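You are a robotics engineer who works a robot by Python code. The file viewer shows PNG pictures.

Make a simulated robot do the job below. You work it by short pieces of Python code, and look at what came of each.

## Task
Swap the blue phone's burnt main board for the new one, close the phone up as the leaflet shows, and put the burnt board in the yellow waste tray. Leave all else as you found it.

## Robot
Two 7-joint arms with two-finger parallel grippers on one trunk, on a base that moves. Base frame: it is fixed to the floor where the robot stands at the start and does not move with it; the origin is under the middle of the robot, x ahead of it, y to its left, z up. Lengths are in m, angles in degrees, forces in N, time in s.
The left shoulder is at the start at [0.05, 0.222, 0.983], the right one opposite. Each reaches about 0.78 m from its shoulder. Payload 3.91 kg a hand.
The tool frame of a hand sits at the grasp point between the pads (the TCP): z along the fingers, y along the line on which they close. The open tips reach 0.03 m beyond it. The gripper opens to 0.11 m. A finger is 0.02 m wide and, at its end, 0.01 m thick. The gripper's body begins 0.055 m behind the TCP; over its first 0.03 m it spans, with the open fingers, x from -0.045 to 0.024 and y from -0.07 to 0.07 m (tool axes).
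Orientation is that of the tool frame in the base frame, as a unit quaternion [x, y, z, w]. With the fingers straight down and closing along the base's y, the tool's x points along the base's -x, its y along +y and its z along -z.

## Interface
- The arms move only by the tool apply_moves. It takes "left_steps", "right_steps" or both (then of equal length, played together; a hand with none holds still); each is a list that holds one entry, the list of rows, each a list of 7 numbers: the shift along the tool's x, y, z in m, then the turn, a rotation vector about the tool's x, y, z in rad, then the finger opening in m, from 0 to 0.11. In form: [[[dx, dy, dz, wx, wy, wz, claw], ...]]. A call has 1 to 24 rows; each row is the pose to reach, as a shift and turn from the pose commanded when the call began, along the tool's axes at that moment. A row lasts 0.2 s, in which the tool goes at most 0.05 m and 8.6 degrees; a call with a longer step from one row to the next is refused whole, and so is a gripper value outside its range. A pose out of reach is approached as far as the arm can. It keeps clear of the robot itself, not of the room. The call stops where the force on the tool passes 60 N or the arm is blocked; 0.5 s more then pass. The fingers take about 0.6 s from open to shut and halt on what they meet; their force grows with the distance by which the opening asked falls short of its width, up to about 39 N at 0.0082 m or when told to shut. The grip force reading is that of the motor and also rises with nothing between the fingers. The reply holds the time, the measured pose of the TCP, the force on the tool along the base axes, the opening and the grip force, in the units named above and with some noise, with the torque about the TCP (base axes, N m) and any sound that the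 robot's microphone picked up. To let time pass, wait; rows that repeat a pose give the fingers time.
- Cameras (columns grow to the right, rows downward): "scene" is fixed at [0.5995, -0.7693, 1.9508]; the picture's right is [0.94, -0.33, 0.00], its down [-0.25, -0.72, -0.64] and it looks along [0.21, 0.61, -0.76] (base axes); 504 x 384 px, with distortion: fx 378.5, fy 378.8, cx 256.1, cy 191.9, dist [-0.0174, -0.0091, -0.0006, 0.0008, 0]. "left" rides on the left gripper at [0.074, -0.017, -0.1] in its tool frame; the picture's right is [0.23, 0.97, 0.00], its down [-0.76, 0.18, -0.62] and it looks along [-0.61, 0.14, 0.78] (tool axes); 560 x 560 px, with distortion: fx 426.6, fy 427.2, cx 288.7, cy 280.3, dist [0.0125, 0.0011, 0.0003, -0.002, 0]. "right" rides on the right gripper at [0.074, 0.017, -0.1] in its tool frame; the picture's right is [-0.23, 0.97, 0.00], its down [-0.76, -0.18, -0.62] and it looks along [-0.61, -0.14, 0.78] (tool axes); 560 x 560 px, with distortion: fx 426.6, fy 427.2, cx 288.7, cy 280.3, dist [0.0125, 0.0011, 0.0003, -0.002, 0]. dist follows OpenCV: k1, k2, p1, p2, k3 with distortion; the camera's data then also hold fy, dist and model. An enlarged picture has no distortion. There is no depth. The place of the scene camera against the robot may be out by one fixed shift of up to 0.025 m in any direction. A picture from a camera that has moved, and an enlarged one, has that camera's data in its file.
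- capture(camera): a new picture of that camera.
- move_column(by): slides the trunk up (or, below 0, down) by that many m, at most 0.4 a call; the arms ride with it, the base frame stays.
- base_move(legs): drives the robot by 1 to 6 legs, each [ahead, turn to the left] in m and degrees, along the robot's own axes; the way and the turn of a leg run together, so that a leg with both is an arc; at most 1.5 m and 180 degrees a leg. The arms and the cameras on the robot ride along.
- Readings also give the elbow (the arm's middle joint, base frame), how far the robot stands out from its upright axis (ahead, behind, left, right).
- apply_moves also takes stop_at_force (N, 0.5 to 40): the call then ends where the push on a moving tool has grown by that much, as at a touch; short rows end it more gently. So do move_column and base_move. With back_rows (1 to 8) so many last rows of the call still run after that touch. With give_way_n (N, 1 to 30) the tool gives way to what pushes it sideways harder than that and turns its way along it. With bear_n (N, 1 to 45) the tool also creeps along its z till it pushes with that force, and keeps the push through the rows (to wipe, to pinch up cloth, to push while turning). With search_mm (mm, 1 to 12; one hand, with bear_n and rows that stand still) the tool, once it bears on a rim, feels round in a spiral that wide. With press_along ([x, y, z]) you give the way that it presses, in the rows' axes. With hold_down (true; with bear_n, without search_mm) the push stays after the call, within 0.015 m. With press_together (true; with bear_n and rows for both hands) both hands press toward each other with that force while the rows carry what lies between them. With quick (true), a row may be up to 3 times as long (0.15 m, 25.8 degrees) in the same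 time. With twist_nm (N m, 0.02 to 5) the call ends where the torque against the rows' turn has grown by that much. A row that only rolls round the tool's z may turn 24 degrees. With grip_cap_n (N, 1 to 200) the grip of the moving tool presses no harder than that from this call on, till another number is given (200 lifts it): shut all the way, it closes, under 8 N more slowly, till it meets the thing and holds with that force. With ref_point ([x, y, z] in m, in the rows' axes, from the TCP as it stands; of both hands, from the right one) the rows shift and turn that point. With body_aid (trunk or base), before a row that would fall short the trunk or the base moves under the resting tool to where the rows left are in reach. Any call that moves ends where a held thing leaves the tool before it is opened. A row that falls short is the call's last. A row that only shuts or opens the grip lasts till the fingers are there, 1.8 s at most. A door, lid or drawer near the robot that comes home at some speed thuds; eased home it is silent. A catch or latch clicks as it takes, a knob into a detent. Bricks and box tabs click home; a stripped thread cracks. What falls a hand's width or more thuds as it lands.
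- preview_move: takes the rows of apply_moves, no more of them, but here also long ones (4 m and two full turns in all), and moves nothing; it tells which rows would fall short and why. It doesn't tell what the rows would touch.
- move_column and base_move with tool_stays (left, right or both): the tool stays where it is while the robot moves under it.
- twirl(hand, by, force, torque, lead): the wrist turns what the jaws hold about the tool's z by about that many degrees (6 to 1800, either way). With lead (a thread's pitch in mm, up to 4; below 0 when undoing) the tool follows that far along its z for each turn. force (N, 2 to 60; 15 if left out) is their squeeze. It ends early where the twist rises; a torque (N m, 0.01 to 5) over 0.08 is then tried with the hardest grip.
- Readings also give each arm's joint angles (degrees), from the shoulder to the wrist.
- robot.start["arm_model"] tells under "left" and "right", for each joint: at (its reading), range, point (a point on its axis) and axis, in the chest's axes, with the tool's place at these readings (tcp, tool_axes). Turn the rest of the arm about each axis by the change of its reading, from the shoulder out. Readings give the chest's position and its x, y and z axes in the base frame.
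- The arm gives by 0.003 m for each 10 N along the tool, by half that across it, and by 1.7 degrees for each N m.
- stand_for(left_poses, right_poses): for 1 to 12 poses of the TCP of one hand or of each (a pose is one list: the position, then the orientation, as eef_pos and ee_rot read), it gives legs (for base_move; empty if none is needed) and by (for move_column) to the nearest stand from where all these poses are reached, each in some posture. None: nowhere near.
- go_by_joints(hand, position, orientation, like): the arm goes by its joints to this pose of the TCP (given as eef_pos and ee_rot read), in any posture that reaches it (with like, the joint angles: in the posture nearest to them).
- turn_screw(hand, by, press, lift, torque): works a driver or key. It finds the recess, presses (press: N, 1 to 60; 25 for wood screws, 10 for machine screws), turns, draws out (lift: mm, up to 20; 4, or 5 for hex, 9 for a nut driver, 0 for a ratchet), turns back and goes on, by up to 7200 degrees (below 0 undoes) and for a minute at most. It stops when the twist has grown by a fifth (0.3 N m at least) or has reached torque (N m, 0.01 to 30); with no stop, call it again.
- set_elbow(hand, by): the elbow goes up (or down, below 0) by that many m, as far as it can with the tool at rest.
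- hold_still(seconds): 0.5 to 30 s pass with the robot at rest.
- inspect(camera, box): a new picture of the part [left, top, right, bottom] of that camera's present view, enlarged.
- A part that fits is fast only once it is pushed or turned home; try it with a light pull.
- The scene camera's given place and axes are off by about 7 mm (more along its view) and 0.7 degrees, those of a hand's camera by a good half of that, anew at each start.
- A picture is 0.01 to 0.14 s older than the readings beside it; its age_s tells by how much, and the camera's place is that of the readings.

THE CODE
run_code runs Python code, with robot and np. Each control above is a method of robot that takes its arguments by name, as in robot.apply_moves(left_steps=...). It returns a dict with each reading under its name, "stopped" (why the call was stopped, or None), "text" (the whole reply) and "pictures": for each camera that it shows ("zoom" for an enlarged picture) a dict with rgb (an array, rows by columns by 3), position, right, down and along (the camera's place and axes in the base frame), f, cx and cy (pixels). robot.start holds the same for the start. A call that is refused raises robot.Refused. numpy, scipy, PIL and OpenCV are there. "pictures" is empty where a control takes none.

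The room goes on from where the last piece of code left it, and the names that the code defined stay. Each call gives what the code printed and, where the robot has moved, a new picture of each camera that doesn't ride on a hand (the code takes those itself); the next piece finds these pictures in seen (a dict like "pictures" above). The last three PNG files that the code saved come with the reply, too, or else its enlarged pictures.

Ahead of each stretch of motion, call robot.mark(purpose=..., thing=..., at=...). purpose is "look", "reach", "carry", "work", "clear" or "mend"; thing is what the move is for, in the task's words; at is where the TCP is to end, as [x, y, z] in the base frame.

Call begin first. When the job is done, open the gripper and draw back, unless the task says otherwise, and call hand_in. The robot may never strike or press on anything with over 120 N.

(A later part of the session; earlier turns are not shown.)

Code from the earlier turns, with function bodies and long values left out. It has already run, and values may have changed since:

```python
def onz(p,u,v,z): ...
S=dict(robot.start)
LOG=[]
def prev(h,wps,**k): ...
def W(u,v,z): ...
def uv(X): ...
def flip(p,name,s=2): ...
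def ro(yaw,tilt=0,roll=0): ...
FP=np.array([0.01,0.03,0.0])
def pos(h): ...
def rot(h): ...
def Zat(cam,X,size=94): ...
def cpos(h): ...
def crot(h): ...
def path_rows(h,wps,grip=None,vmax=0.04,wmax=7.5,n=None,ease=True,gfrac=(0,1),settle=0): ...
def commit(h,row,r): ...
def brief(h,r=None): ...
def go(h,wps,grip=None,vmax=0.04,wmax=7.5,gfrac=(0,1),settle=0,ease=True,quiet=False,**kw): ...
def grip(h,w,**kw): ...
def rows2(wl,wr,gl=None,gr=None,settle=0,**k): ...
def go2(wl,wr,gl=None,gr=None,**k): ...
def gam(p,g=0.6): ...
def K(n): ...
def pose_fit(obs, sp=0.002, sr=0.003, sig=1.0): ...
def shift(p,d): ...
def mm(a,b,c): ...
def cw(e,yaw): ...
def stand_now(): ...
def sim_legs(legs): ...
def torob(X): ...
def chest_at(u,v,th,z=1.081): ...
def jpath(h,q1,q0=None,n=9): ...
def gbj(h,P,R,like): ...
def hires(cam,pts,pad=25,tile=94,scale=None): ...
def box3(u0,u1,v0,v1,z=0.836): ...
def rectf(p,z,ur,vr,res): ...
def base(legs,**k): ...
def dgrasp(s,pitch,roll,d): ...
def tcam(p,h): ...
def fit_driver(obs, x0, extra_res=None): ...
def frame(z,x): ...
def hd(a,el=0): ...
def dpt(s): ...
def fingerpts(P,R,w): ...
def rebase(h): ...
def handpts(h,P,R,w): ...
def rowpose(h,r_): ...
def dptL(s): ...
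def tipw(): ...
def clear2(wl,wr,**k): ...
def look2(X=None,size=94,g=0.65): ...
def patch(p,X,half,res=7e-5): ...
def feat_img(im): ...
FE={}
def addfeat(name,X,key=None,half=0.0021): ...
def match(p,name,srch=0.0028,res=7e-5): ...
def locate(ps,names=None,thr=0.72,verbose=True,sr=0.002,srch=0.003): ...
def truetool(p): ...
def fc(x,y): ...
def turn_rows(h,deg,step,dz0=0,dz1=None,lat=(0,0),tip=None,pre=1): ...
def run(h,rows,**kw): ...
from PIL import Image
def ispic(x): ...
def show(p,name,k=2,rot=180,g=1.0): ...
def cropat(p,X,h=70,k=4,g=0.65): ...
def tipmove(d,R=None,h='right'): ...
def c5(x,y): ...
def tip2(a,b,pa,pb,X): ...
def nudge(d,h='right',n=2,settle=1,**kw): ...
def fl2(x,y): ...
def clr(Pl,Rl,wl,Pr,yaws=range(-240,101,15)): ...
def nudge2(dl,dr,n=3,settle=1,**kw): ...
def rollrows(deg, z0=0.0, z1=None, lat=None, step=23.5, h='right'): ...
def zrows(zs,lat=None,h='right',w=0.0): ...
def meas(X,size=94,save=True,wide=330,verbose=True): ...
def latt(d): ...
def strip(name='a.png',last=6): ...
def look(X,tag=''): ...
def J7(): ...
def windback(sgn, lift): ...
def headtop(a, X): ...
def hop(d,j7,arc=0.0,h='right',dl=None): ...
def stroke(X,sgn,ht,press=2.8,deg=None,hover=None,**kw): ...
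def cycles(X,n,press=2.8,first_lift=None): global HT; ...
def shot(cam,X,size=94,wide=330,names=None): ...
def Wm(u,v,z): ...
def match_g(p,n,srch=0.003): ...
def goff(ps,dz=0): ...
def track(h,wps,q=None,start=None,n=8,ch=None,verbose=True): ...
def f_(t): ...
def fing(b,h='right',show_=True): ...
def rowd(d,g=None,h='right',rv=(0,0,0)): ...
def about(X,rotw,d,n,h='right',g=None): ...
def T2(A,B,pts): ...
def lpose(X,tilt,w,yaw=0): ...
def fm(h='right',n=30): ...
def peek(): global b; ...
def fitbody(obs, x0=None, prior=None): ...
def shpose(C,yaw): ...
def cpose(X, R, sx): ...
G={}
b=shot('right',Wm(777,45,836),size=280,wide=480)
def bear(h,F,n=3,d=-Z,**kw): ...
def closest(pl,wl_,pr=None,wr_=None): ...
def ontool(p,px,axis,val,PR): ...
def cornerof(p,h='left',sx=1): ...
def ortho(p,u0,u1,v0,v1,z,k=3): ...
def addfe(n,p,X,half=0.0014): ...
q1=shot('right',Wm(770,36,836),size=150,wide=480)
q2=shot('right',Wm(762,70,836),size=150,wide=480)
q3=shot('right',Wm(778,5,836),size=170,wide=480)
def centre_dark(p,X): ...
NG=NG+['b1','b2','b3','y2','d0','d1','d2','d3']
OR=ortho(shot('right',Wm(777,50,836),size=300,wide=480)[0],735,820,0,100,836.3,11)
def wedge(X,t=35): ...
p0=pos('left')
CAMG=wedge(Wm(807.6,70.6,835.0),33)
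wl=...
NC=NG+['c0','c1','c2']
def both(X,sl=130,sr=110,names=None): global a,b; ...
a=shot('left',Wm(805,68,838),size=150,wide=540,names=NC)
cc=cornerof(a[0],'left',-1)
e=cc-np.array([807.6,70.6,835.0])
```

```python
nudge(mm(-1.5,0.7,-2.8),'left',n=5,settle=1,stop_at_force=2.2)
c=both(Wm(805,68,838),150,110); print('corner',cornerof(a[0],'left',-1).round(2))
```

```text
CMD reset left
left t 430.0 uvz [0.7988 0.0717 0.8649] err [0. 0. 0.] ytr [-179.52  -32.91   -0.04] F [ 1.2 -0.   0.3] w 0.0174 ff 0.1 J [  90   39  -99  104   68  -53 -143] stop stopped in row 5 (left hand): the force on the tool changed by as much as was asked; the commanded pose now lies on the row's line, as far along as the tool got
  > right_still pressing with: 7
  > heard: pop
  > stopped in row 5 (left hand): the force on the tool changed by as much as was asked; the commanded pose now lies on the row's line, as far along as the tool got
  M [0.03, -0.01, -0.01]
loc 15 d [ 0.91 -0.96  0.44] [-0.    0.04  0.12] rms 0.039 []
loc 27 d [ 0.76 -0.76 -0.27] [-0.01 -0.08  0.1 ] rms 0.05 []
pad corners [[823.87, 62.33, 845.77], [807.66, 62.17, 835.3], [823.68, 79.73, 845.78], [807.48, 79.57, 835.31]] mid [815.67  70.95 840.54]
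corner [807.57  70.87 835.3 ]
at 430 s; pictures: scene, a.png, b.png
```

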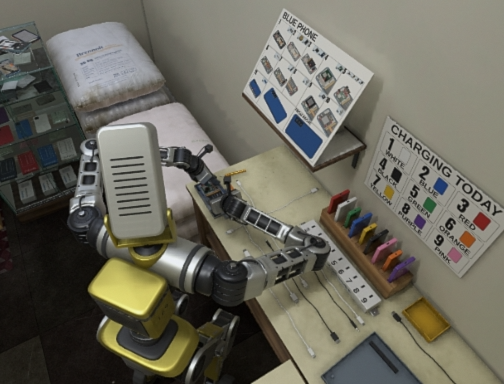

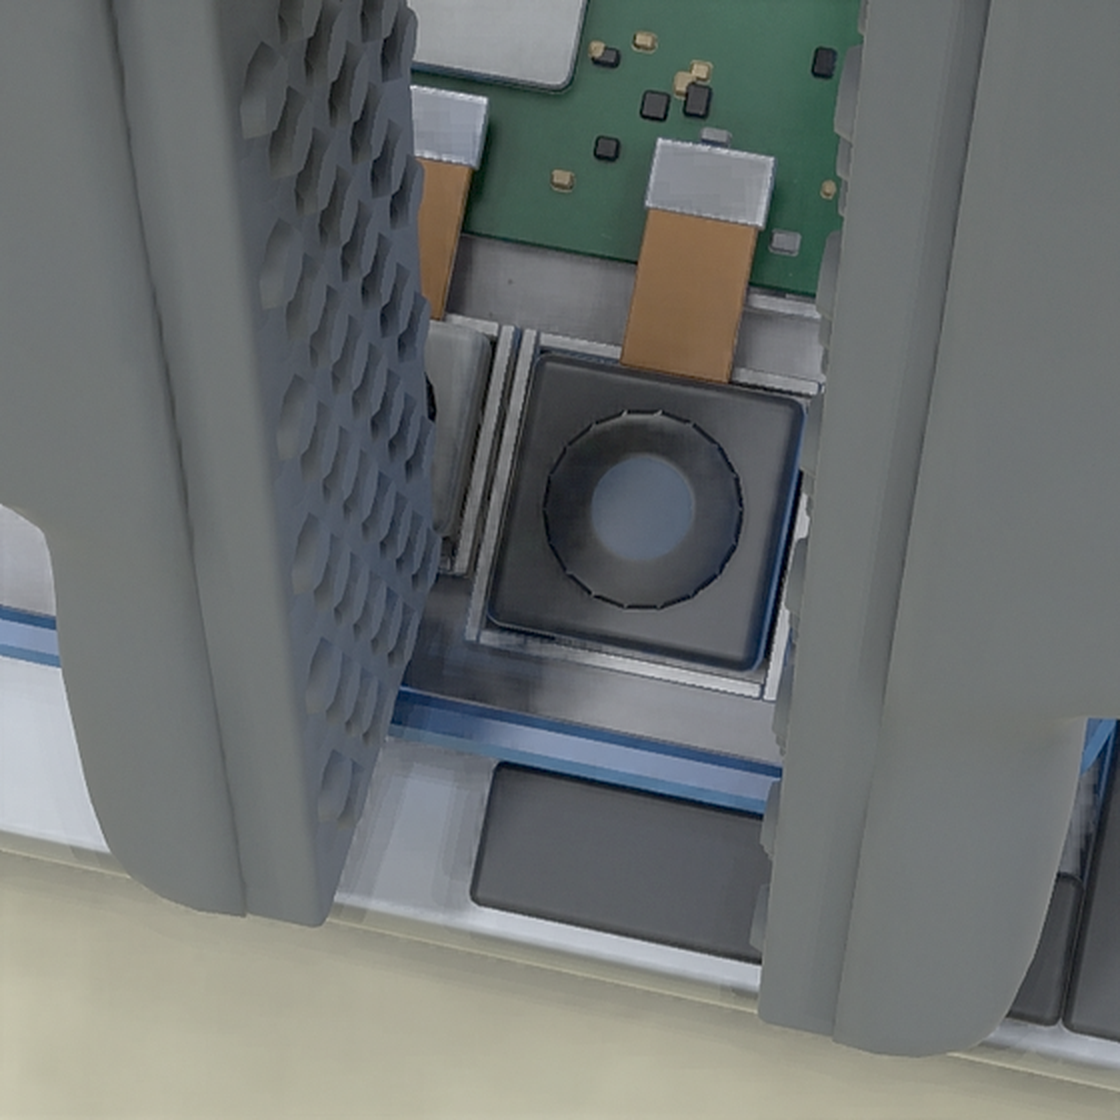

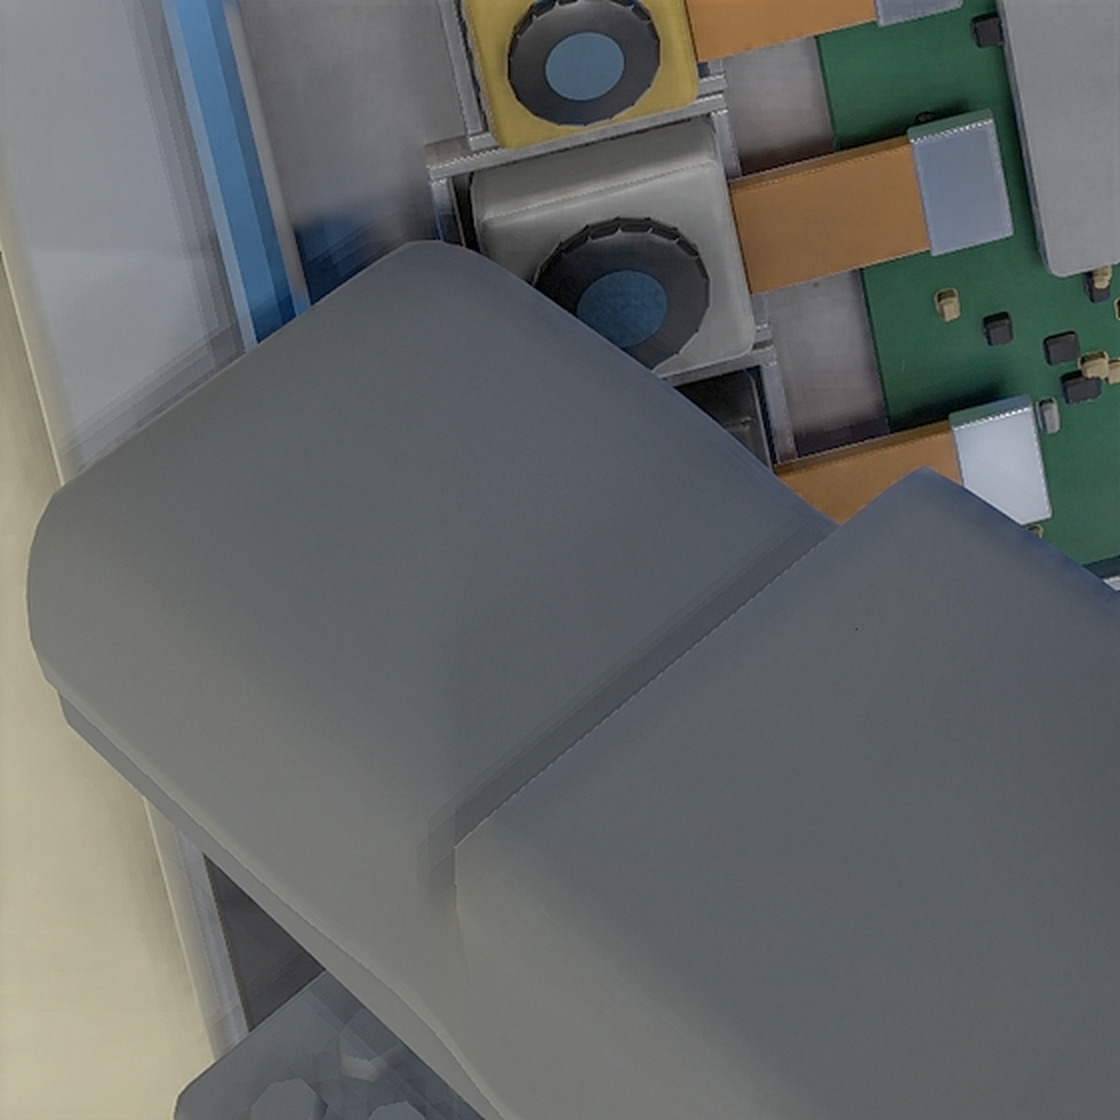

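```python
run('left',[rowd(np.zeros(3),g,'left') for g in (0.0137,0.0100,0.0100,0.0100)])
robot.mark(purpose='work',thing='large black camera, to unplug it',at=[float(x) for x in pos('left')+mm(0,0,6)])
nudge(mm(0,0,4),'left',n=4,settle=1); brief('right')
c=both(Wm(802,68,838),150,130); print('corner',cornerof(a[0],'left',-1).round(2))
```

```text
left t 431.2 uvz [0.7989 0.0713 0.8648] err [ 0.1 -0.4 -0.1] ytr [-179.56  -32.96   -0.05] F [ 1.  -0.7  1.6] w 0.0125 ff 12.5 J [  90   39  -99  104   68  -53 -143] stop None
  > left_mean force: [0.76, 0.15, 0.82]
  > right_mean force: [0.03, -0.21, 5.93]
  > right_still pressing with: 7
  M [-0.03, -0.03, 0.02]
left t 432.3 uvz [0.7992 0.073  0.8696] err [0.4 1.2 0.7] ytr [-179.46  -32.9    -0.01] F [-0.6  0.2 -0.3] w 0.0125 ff 12.6 J [  90   39  -99  104   69  -54 -143] stop None
  > right_still pressing with: 7
  > heard: pop
  M [0.04, 0.0, 0.02]
right t 432.3 uvz [ 0.7773 -0.023   0.8636] err [0.3 0.  0. ] ytr [-90.13 -55.57  -0.04] F [-0.3  0.7  5.9] w 0.0683 ff 0.0 J [  66   37  -85  119 -145   44   42] stop None
loc 15 d [ 0.75 -1.48 -0.22] [0.04 0.03 0.07] rms 0.038 []
loc 29 d [ 0.7  -0.63 -0.21] [-0.02 -0.1   0.06] rms 0.054 ['e0']
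pad corners [[824.13, 65.61, 849.8], [807.93, 65.44, 839.33], [824.0, 78.11, 849.81], [807.8, 77.94, 839.34]] mid [815.97  71.78 844.57]
corner [807.87  71.69 839.34]
at 432 s; pictures: scene, a.png, b.png
```

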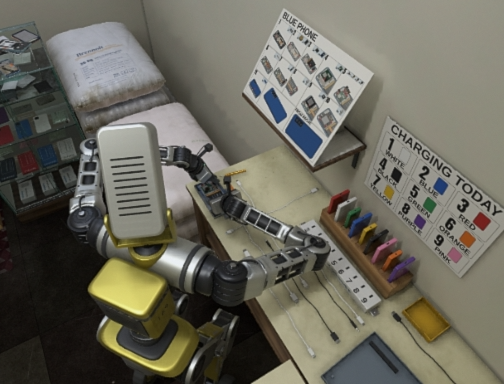

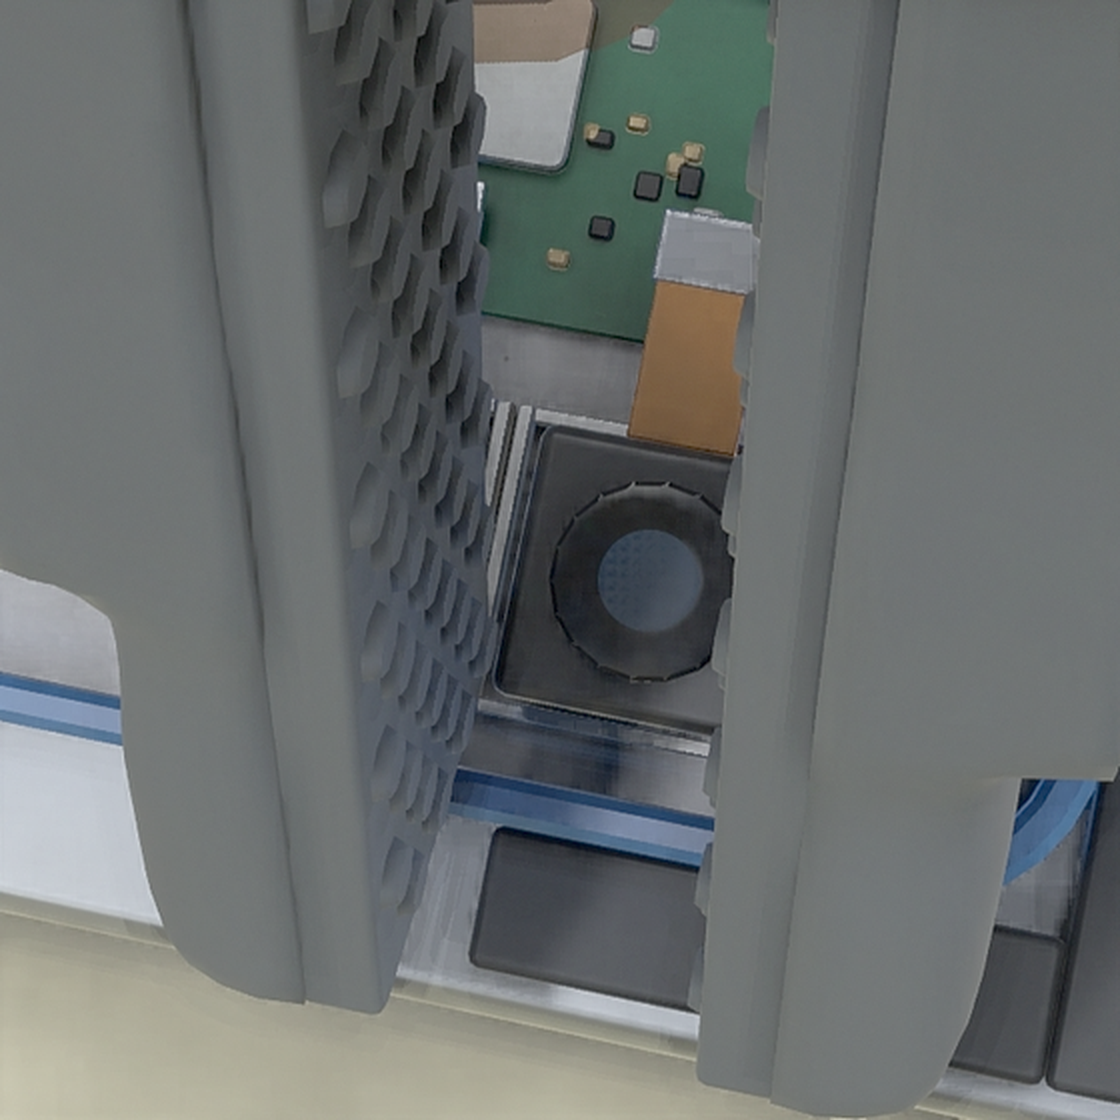

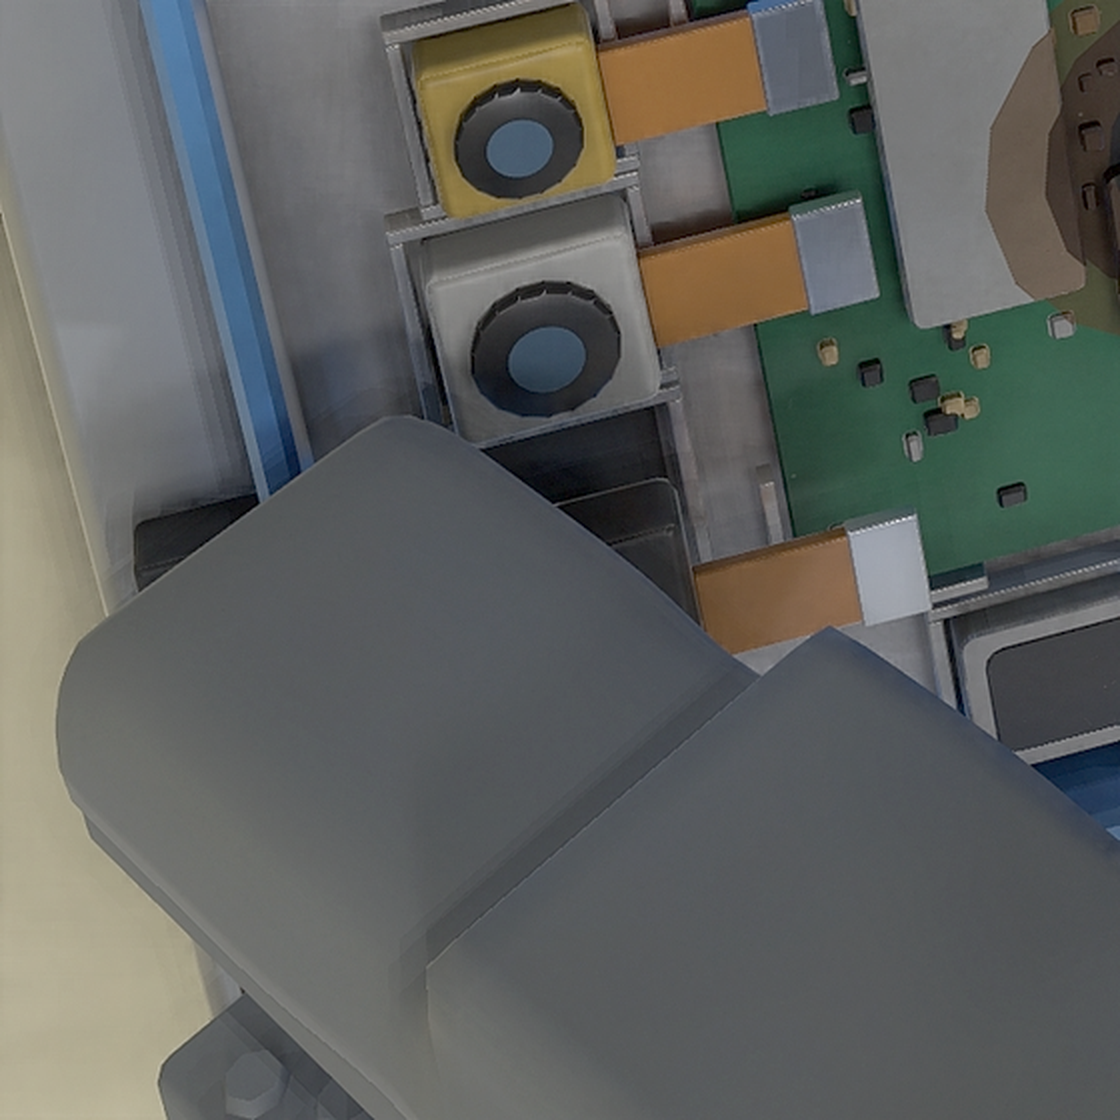

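```python
PARK={}; INH={}
def park(name,u,v,zc,R=None,sx=-1,lift=18,gopen=None):
    rebase('left'); p0=pos('left'); R=R or rot('left')
    P=cpose(Wm(u,v,zc),R,sx)[0]; d=P-p0; d[2]=0
    wl=[(p0+mm(0,0,lift*0.55)+0.02*d,None,0.012),(p0+mm(0,0,lift)+0.3*d,None,0.035),(P+mm(0,0,22)-0.1*d,R,0.035),(P+mm(0,0,3.5),R,0.014)]
    r=prev('left',wl); assert 'every row is in reach' in r['text']
    robot.mark(purpose='carry',thing=name+', to the bench',at=[float(x) for x in P])
    go('left',wl); e=uv(pos('left')-P)*1000
    nudge(mm(0,0,-e[2]-2.2),'left',n=5,settle=1,stop_at_force=2); print('off',(uv(pos('left')-P)*1000).round(1))
    X=pos('left')+rot('left').apply([sx*FP[0],0,FP[1]]); z0=Zat('left',X,size=150)
    robot.mark(purpose='clear',thing=name+' on the bench',at=[float(x) for x in pos('left')+mm(0,0,20)])
    w=S['left_grip_width']; run('left',[rowd(np.zeros(3),g,'left') for g in (w+0.001,gopen or w+0.006)])
    z1=Zat('left',X,size=150); PARK[name]=(pos('left'),rot('left'),w,z0,z1); flip(gam(z1,0.65),'a.png',2)
INH['M']=a[0]
park('black camera',985,35,822.5)
q=shot('right',Wm(800,58,835),size=110,wide=480,names=NC); flip(gam(q[0],0.65),'b.png',2)
```

```text
8 every row is in reach
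left t 434.3 uvz [0.9766 0.0339 0.857 ] err [-0.5 -1.   1. ] ytr [-179.63  -32.92   -0.02] F [-0.9  0.4  0.1] w 0.0125 ff 13.2 J [  85    2  -93   51   79  -52 -164] stop None
  > right_still pressing with: 7
  CMD reset left
left t 435.9 uvz [0.977  0.0319 0.8516] err [0. 0. 0.] ytr [-179.5   -32.94   -0.01] F [ 0.7 -0.3 -0.2] w 0.0125 ff 12.3 J [  84    2  -93   51   79  -52 -164] stop stopped in row 5 (left hand): the force on the tool changed by as much as was asked; the commanded pose now lies on the row's line, as far along as the tool got
  > right_still pressing with: 7
  > stopped in row 5 (left hand): the force on the tool changed by as much as was asked; the commanded pose now lies on the row's line, as far along as the tool got
  M [0.01, 0.01, 0.01]
off [-0.1 -3.  -0.9]
left t 436.5 uvz [0.9771 0.032  0.8511] err [ 0.1  0.1 -0.5] ytr [-179.5   -32.96   -0.01] F [-0.4 -0.6 -0.6] w 0.0161 ff 0.1 J [  84    2  -93   51   79  -52 -164] stop None
  > left_mean force: [-0.06, -0.04, 0.08]
  > right_mean force: [-0.1, 0.1, 6.1]
  > right_still pressing with: 7
  M [0.0, 0.03, -0.01]
loc 32 d [ 0.57 -0.58 -0.22] [-0.04 -0.16  0.12] rms 0.051 []
at 437 s; pictures: scene, a.png, b.png
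```

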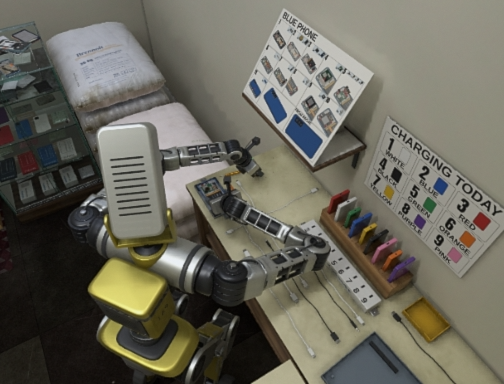

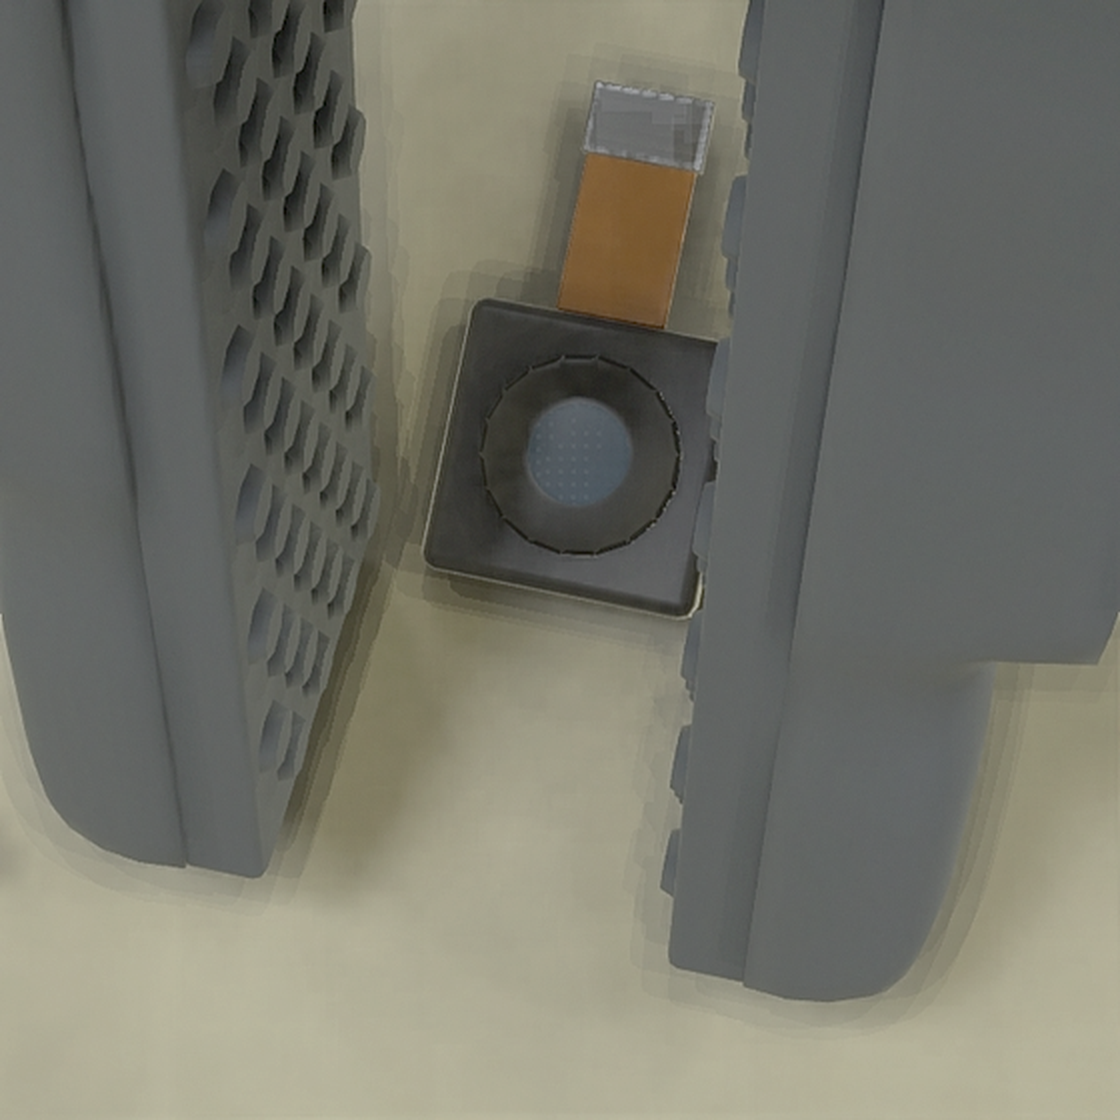

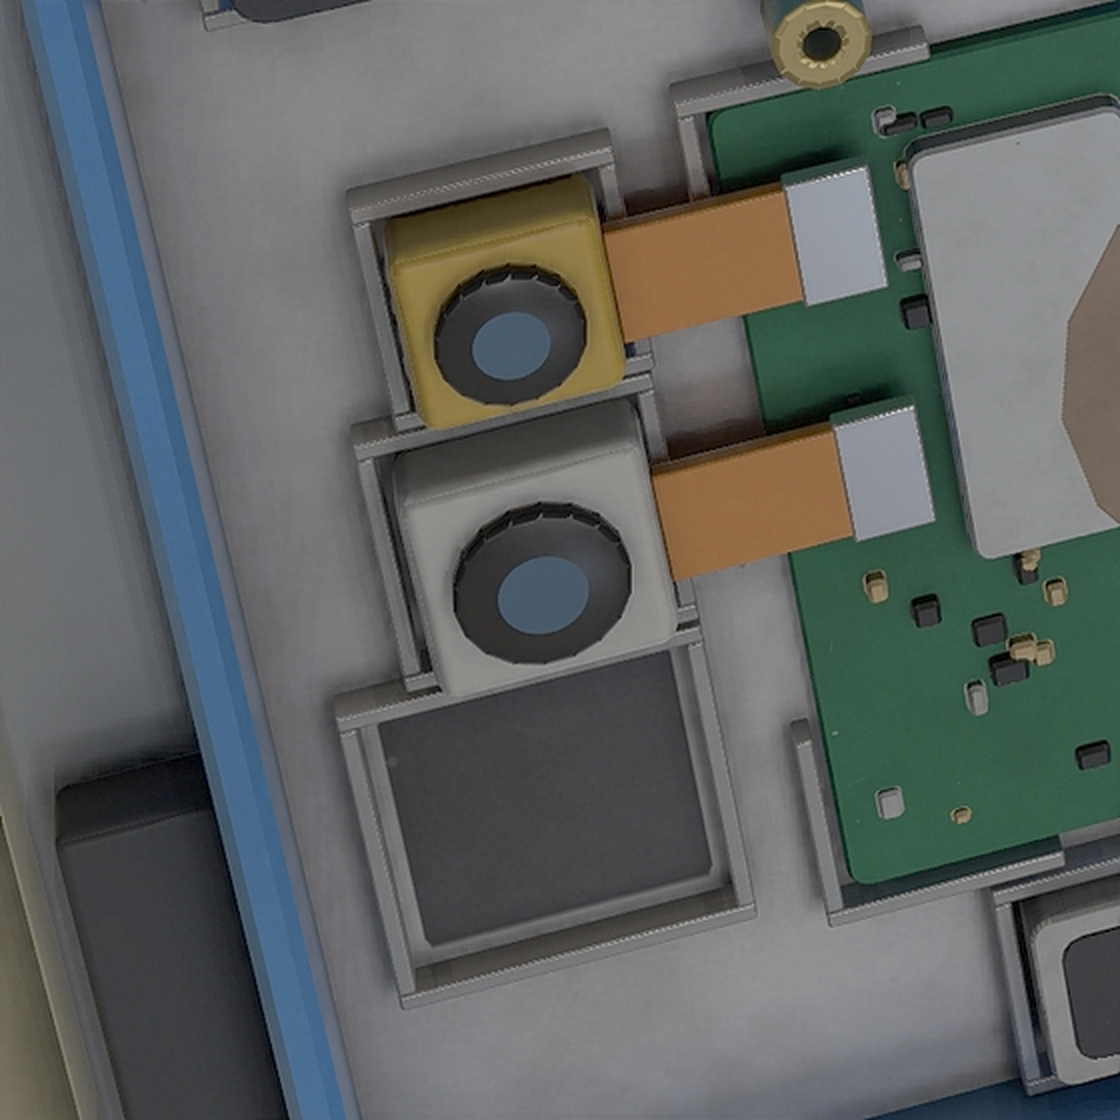

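```python
def lcorner(sx=-1,X=None):
    global a
    X=pos('left')+rot('left').apply([sx*FP[0],0,FP[1]]) if X is None else X
    a=shot('left',X,size=150,wide=540,names=NC); cc=cornerof(a[0],'left',sx); print('corner',cc.round(2)); return cc
def toward(name,T,R,g,sx=-1,h=4.5,lift=16):
    rebase('left'); p0=pos('left'); P=cpose(Wm(*T),R,sx)[0]; d=P-p0; d[2]=0
    up=max(P[2]-p0[2],0)*1000
    wl=[(p0+mm(0,0,lift*0.6),None,0.012),(p0+mm(0,0,lift+up*0.7)+0.25*d,None,0.035),(P+mm(0,0,18)-0.1*d,R,0.035),(P+mm(0,0,h),R,0.012)]
    r=prev('left',wl); assert 'every row is in reach' in r['text']
    robot.mark(purpose='reach',thing=name,at=[float(x) for x in P])
    go('left',wl,grip=g,gfrac=(0.35,0.7)); return lcorner(sx)
RW=ro(-180+0.33,-33)
TW=np.array([806.2,56.55,834.7])
cc=toward('white camera',TW+[0,0.6,0],RW,0.0138)
flip(gam(a[0],0.65),'a.png',2)
```

```text
8 every row is in reach
left t 438.6 uvz [0.7976 0.0594 0.8708] err [-0.6  2.2  1.6] ytr [-180.01  -32.94   -0.19] F [-0.6  0.5 -1.3] w 0.0141 ff 0.0 J [  88   38  -96  106   66  -56 -142] stop None
  > right_still pressing with: 7
loc 15 d [ 1.21 -1.53  0.61] [0.14 0.   0.14] rms 0.029 []
corner [806.82  58.27 841.34]
at 439 s; pictures: scene, a.png
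```

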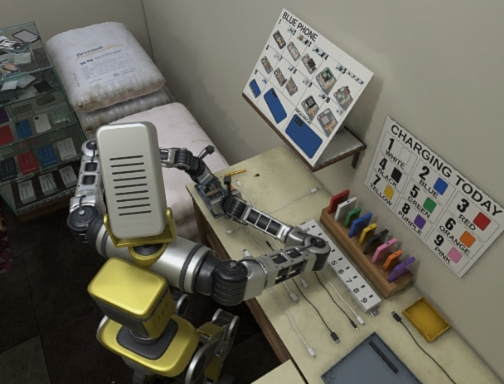

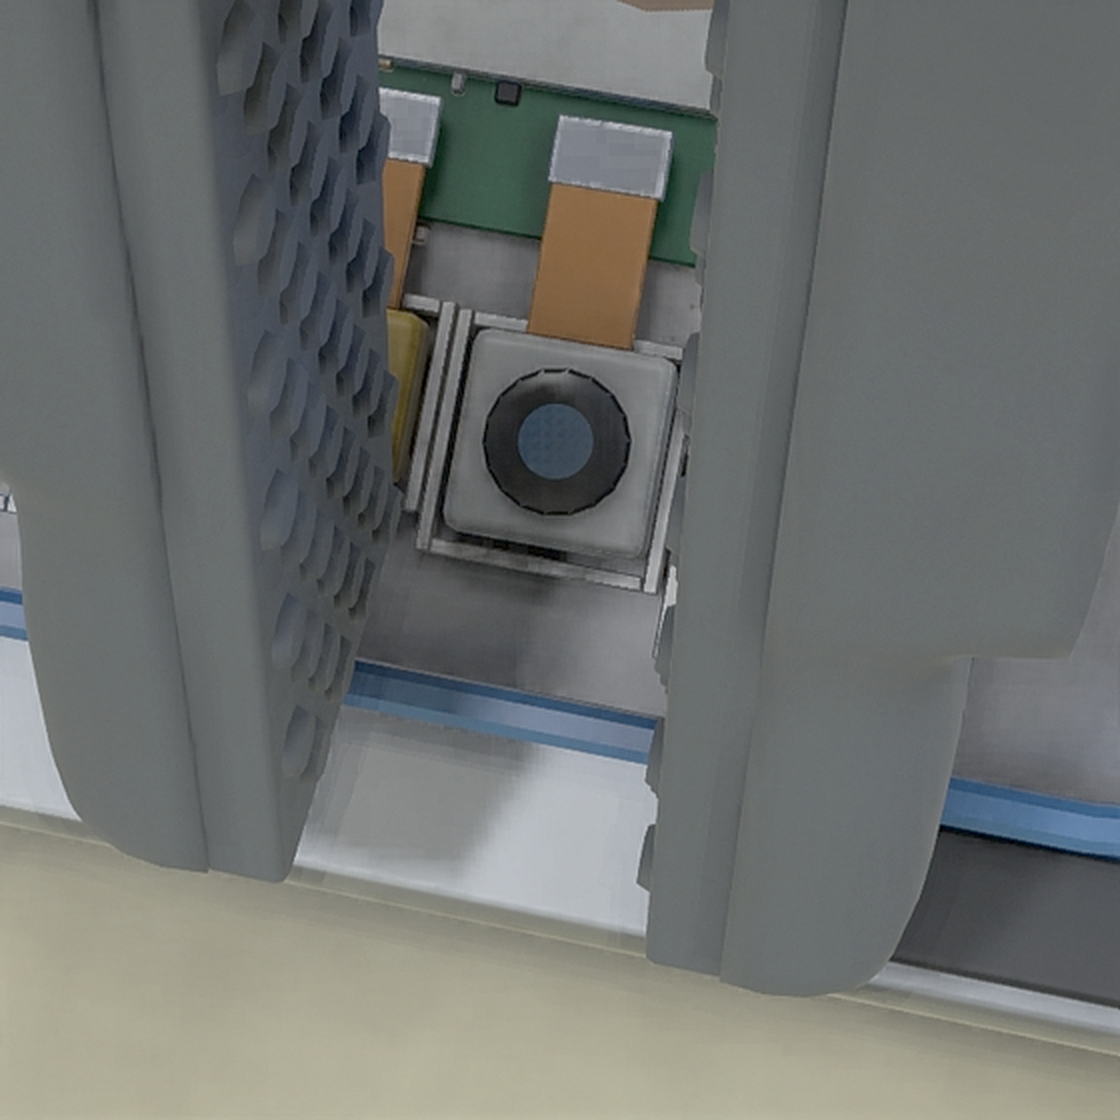

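```python
e=cc-TW
nudge(mm(-e[0]+0.3,-e[1],-e[2]+2.4),'left',n=2,settle=0); cc=lcorner(); e=cc-TW
if abs(e[1])<1.3 and -0.6<e[0]<1.6:
    nudge(mm(-e[0]-0.5,-0.7*e[1],-e[2]-0.7),'left',n=5,settle=1,stop_at_force=2)
c=both(Wm(803,55,837),150,110); print('corner',cornerof(a[0],'left',-1).round(2))
```

```text
left t 439.3 uvz [0.7977 0.059  0.8668] err [-0.2  3.6  1.8] ytr [-179.99  -33.02   -0.23] F [-0.2  0.   0. ] w 0.0141 ff 0.1 J [  88   38  -97  106   66  -55 -141] stop None
  > right_still pressing with: 7
  M [-0.01, 0.01, -0.02]
loc 16 d [ 0.32 -1.8  -0.17] [0.08 0.05 0.12] rms 0.034 []
corner [805.98  57.56 836.6 ]
  CMD reset left
left t 440.9 uvz [0.7976 0.0565 0.8663] err [0. 0. 0.] ytr [-180.02  -33.     -0.2 ] F [-0.1  0.1  0.2] w 0.0141 ff 0.0 J [  88   38  -97  106   65  -56 -141] stop stopped in row 5 (left hand): the force on the tool changed by as much as was asked; the commanded pose now lies on the row's line, as far along as the tool got
  > right_still pressing with: 7
  > heard: pop
  > stopped in row 5 (left hand): the force on the tool changed by as much as was asked; the commanded pose now lies on the row's line, as far along as the tool got
  M [0.05, 0.03, 0.0]
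loc 17 d [ 0.44 -1.14 -0.52] [0.08 0.05 0.17] rms 0.04 []
loc 23 d [ 0.72 -0.8   0.11] [ 0.03 -0.03  0.08] rms 0.04 []
pad corners [[822.14, 48.64, 846.2], [805.95, 48.65, 835.7], [822.1, 62.74, 846.27], [805.92, 62.75, 835.77]] mid [814.03  55.69 840.98]
corner [805.93  55.7  835.74]
at 441 s; pictures: scene, a.png, b.png
```

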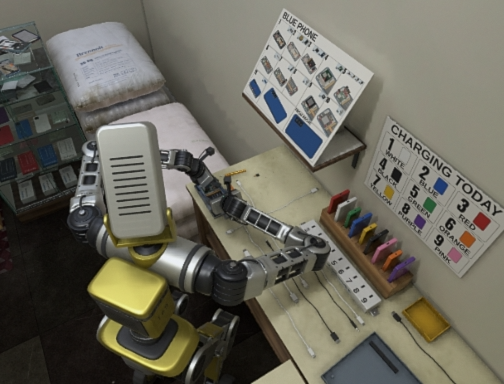

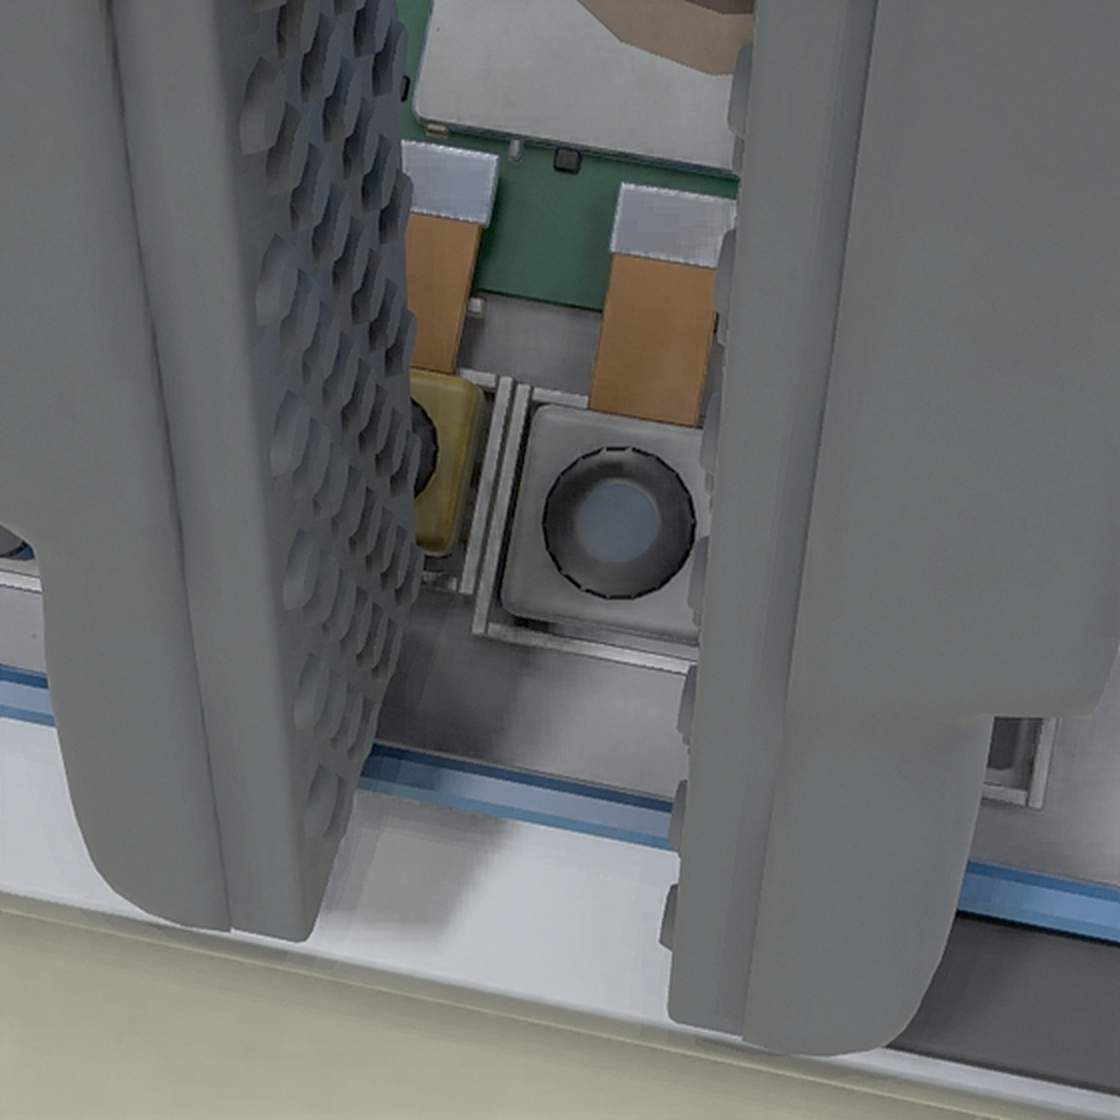

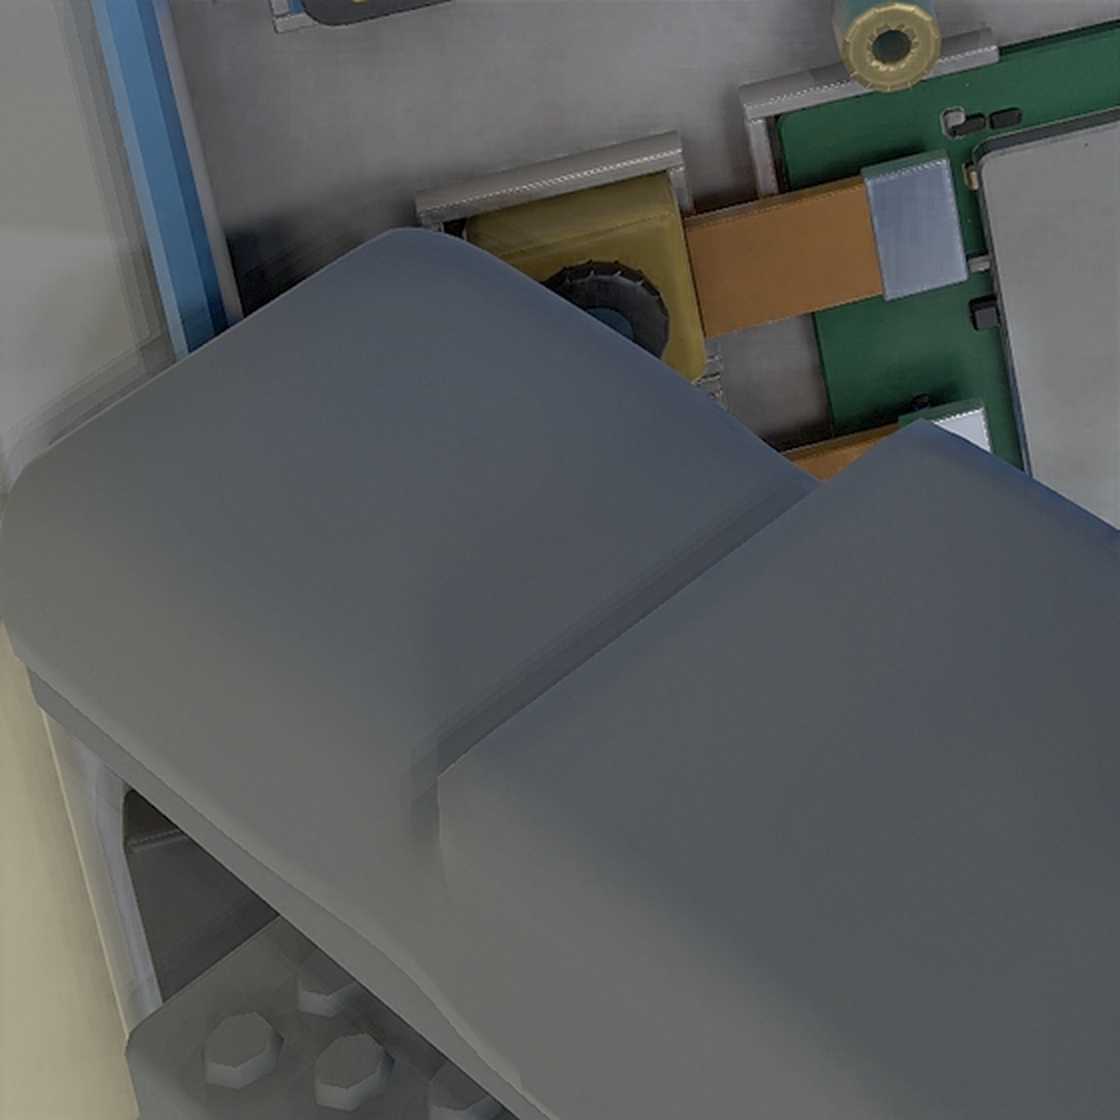

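```python
run('left',[rowd(mm(0,0.3,0),0.0108,'left')]+[rowd(mm(0,0.5,0),0.0076,'left')]*3)
robot.mark(purpose='carry',thing='white camera, out of its pocket',at=[float(x) for x in pos('left')+mm(0,0,6)])
nudge(mm(0,0,4),'left',n=4,settle=1); brief('right')
c=both(Wm(802,56,838),150,130); print('corner',cornerof(a[0],'left',-1).round(2))
```

```text
left t 442.4 uvz [0.7982 0.0567 0.8656] err [ 0.6 -0.3 -0.7] ytr [-179.98  -33.16   -0.39] F [0.9 0.3 0.8] w 0.0096 ff 10.0 J [  88   38  -97  106   65  -55 -141] stop None
  > left_mean force: [0.24, 0.04, 0.4]
  > right_mean force: [-0.16, 0.18, 7.48]
  > right_still pressing with: 7
  > heard: snap
  M [0.03, -0.01, -0.01]
  CMD reset left
left t 443.7 uvz [0.798  0.057  0.8684] err [0. 0. 0.] ytr [-179.88  -33.03   -0.23] F [-0.1  0.7  0. ] w 0.0066 ff 0.0 J [  88   38  -97  106   66  -56 -141] stop stopped in row 5 (left hand): the held thing left the tool; the commanded pose is now the measured one
  > right_still pressing with: 7
  > stopped in row 5 (left hand): the held thing left the tool; the commanded pose is now the measured one
  M [-0.02, -0.03, 0.03]
right t 443.7 uvz [ 0.7768 -0.0236  0.8632] err [-0.2 -0.6 -0.4] ytr [-90.09 -55.71  -0.  ] F [-0.1 -0.3  7.5] w 0.0683 ff 0.0 J [  66   37  -85  118 -145   43   42] stop stopped in row 5 (left hand): the held thing left the tool; the commanded pose is now the measured one
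loc 18 d [ 0.31 -2.2   0.57] [ 0.1   0.04 -0.01] rms 0.032 []
loc 27 d [1.11 0.44 0.24] [-0.13 -0.06  0.01] rms 0.047 ['y3']
pad corners [[822.41, 51.92, 849.42], [806.24, 51.95, 838.91], [822.4, 58.52, 849.46], [806.23, 58.55, 838.95]] mid [814.32  55.23 844.18]
corner [806.23  55.25 838.93]
at 444 s; pictures: scene, a.png, b.png
```

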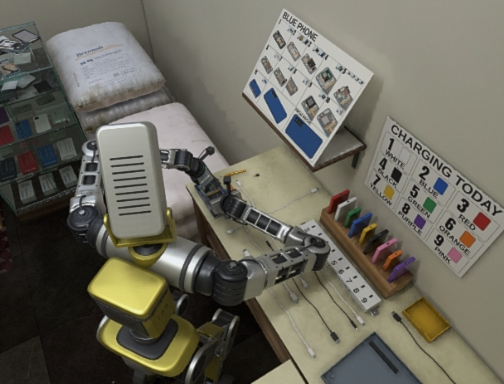

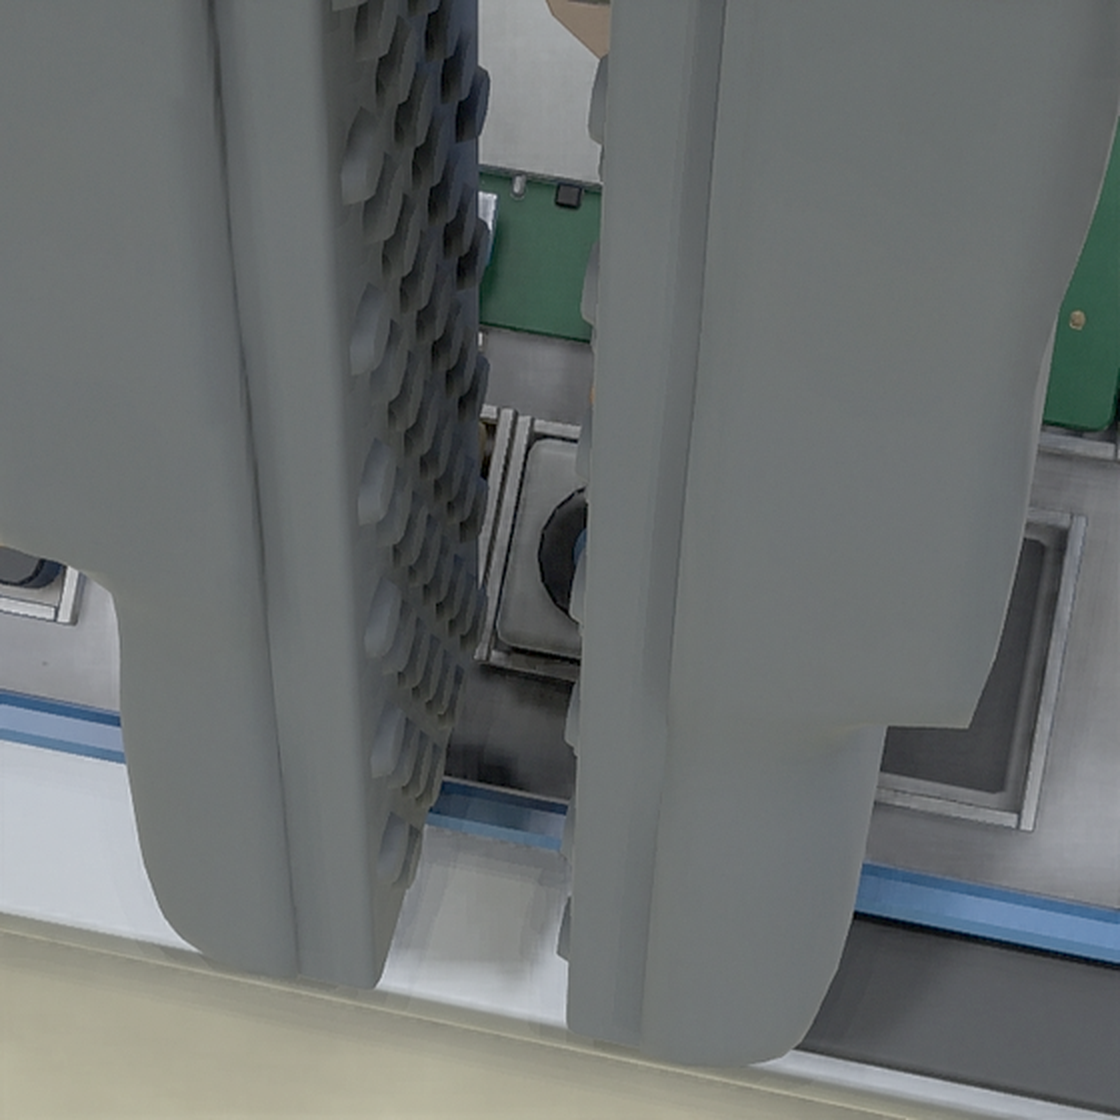

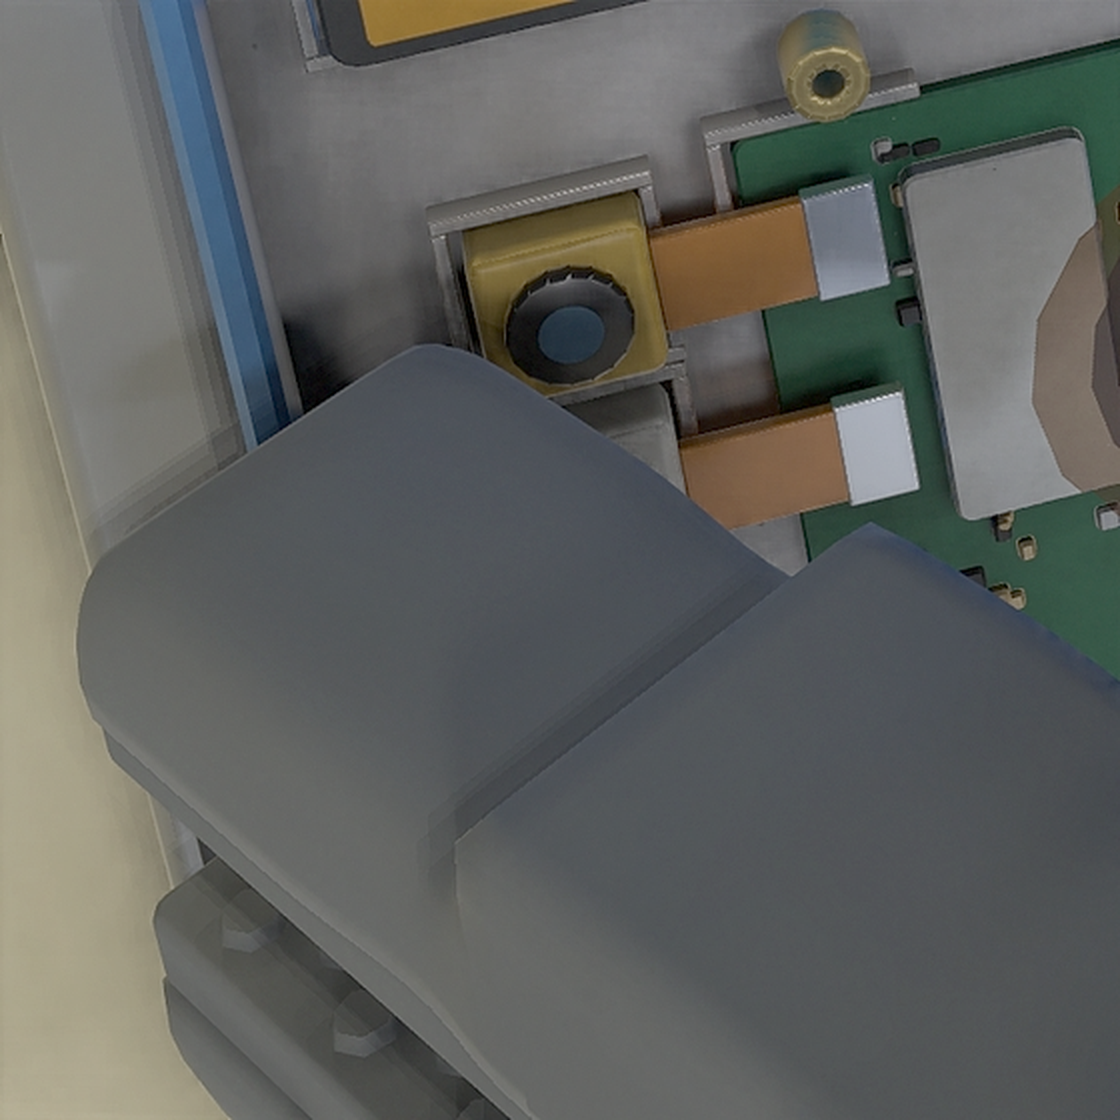

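```python
B=b[0]
for nm,p,z,k in(('lY',(570,334),0.8374,'lY'),('pY--',(871,175),0.8355,'pY--'),('pY++',(820,299),0.8355,'pY++'),('pW--',(904,388),0.8355,'pW--'),('pW++',(851,503),0.8355,'pW++')):
    print(nm,(uv(onz(B,*fl2(*p),z)-G[k])*1000).round(2))
q=shot('right',Wm(795,51,835),size=70,wide=480,names=NC); flip(gam(q[0],0.65),'b.png',2)
print(LOG[-2]['text'][-400:])
```

```text
lY [-0.01 -0.4  -0.03]
pY-- [-0.1  -0.77 -0.1 ]
pY++ [ 0.   -0.47 -0.01]
pW-- [ 0.02 -0.34 -0.1 ]
pW++ [ 0.2  -0.36  0.07]
loc 25 d [1.13 0.43 0.22] [-0.13 -0.04 -0.  ] rms 0.04 []
 118.5, -145.3, 43.1, 42.4]
right_elbow: [0.9581, -0.2788, 0.9733]
left joints allow a turn about the tool's z of: [50.0, -360.0]
trunk travel left (down, up): [-0.318, 0.165]
robot x, y, heading: [0.4845, -0.217, 46.9]
stands out: [0.533, 0.293, 0.453, 0.446]
chest position: [0.4855, -0.2182, 1.0751]
chest axes: [[0.681, 0.7323, 0.0006], [-0.7323, 0.681, 0.0], [-0.0004, -0.0005, 1.0]]
heard: snap
at 444 s; pictures: b.png
```

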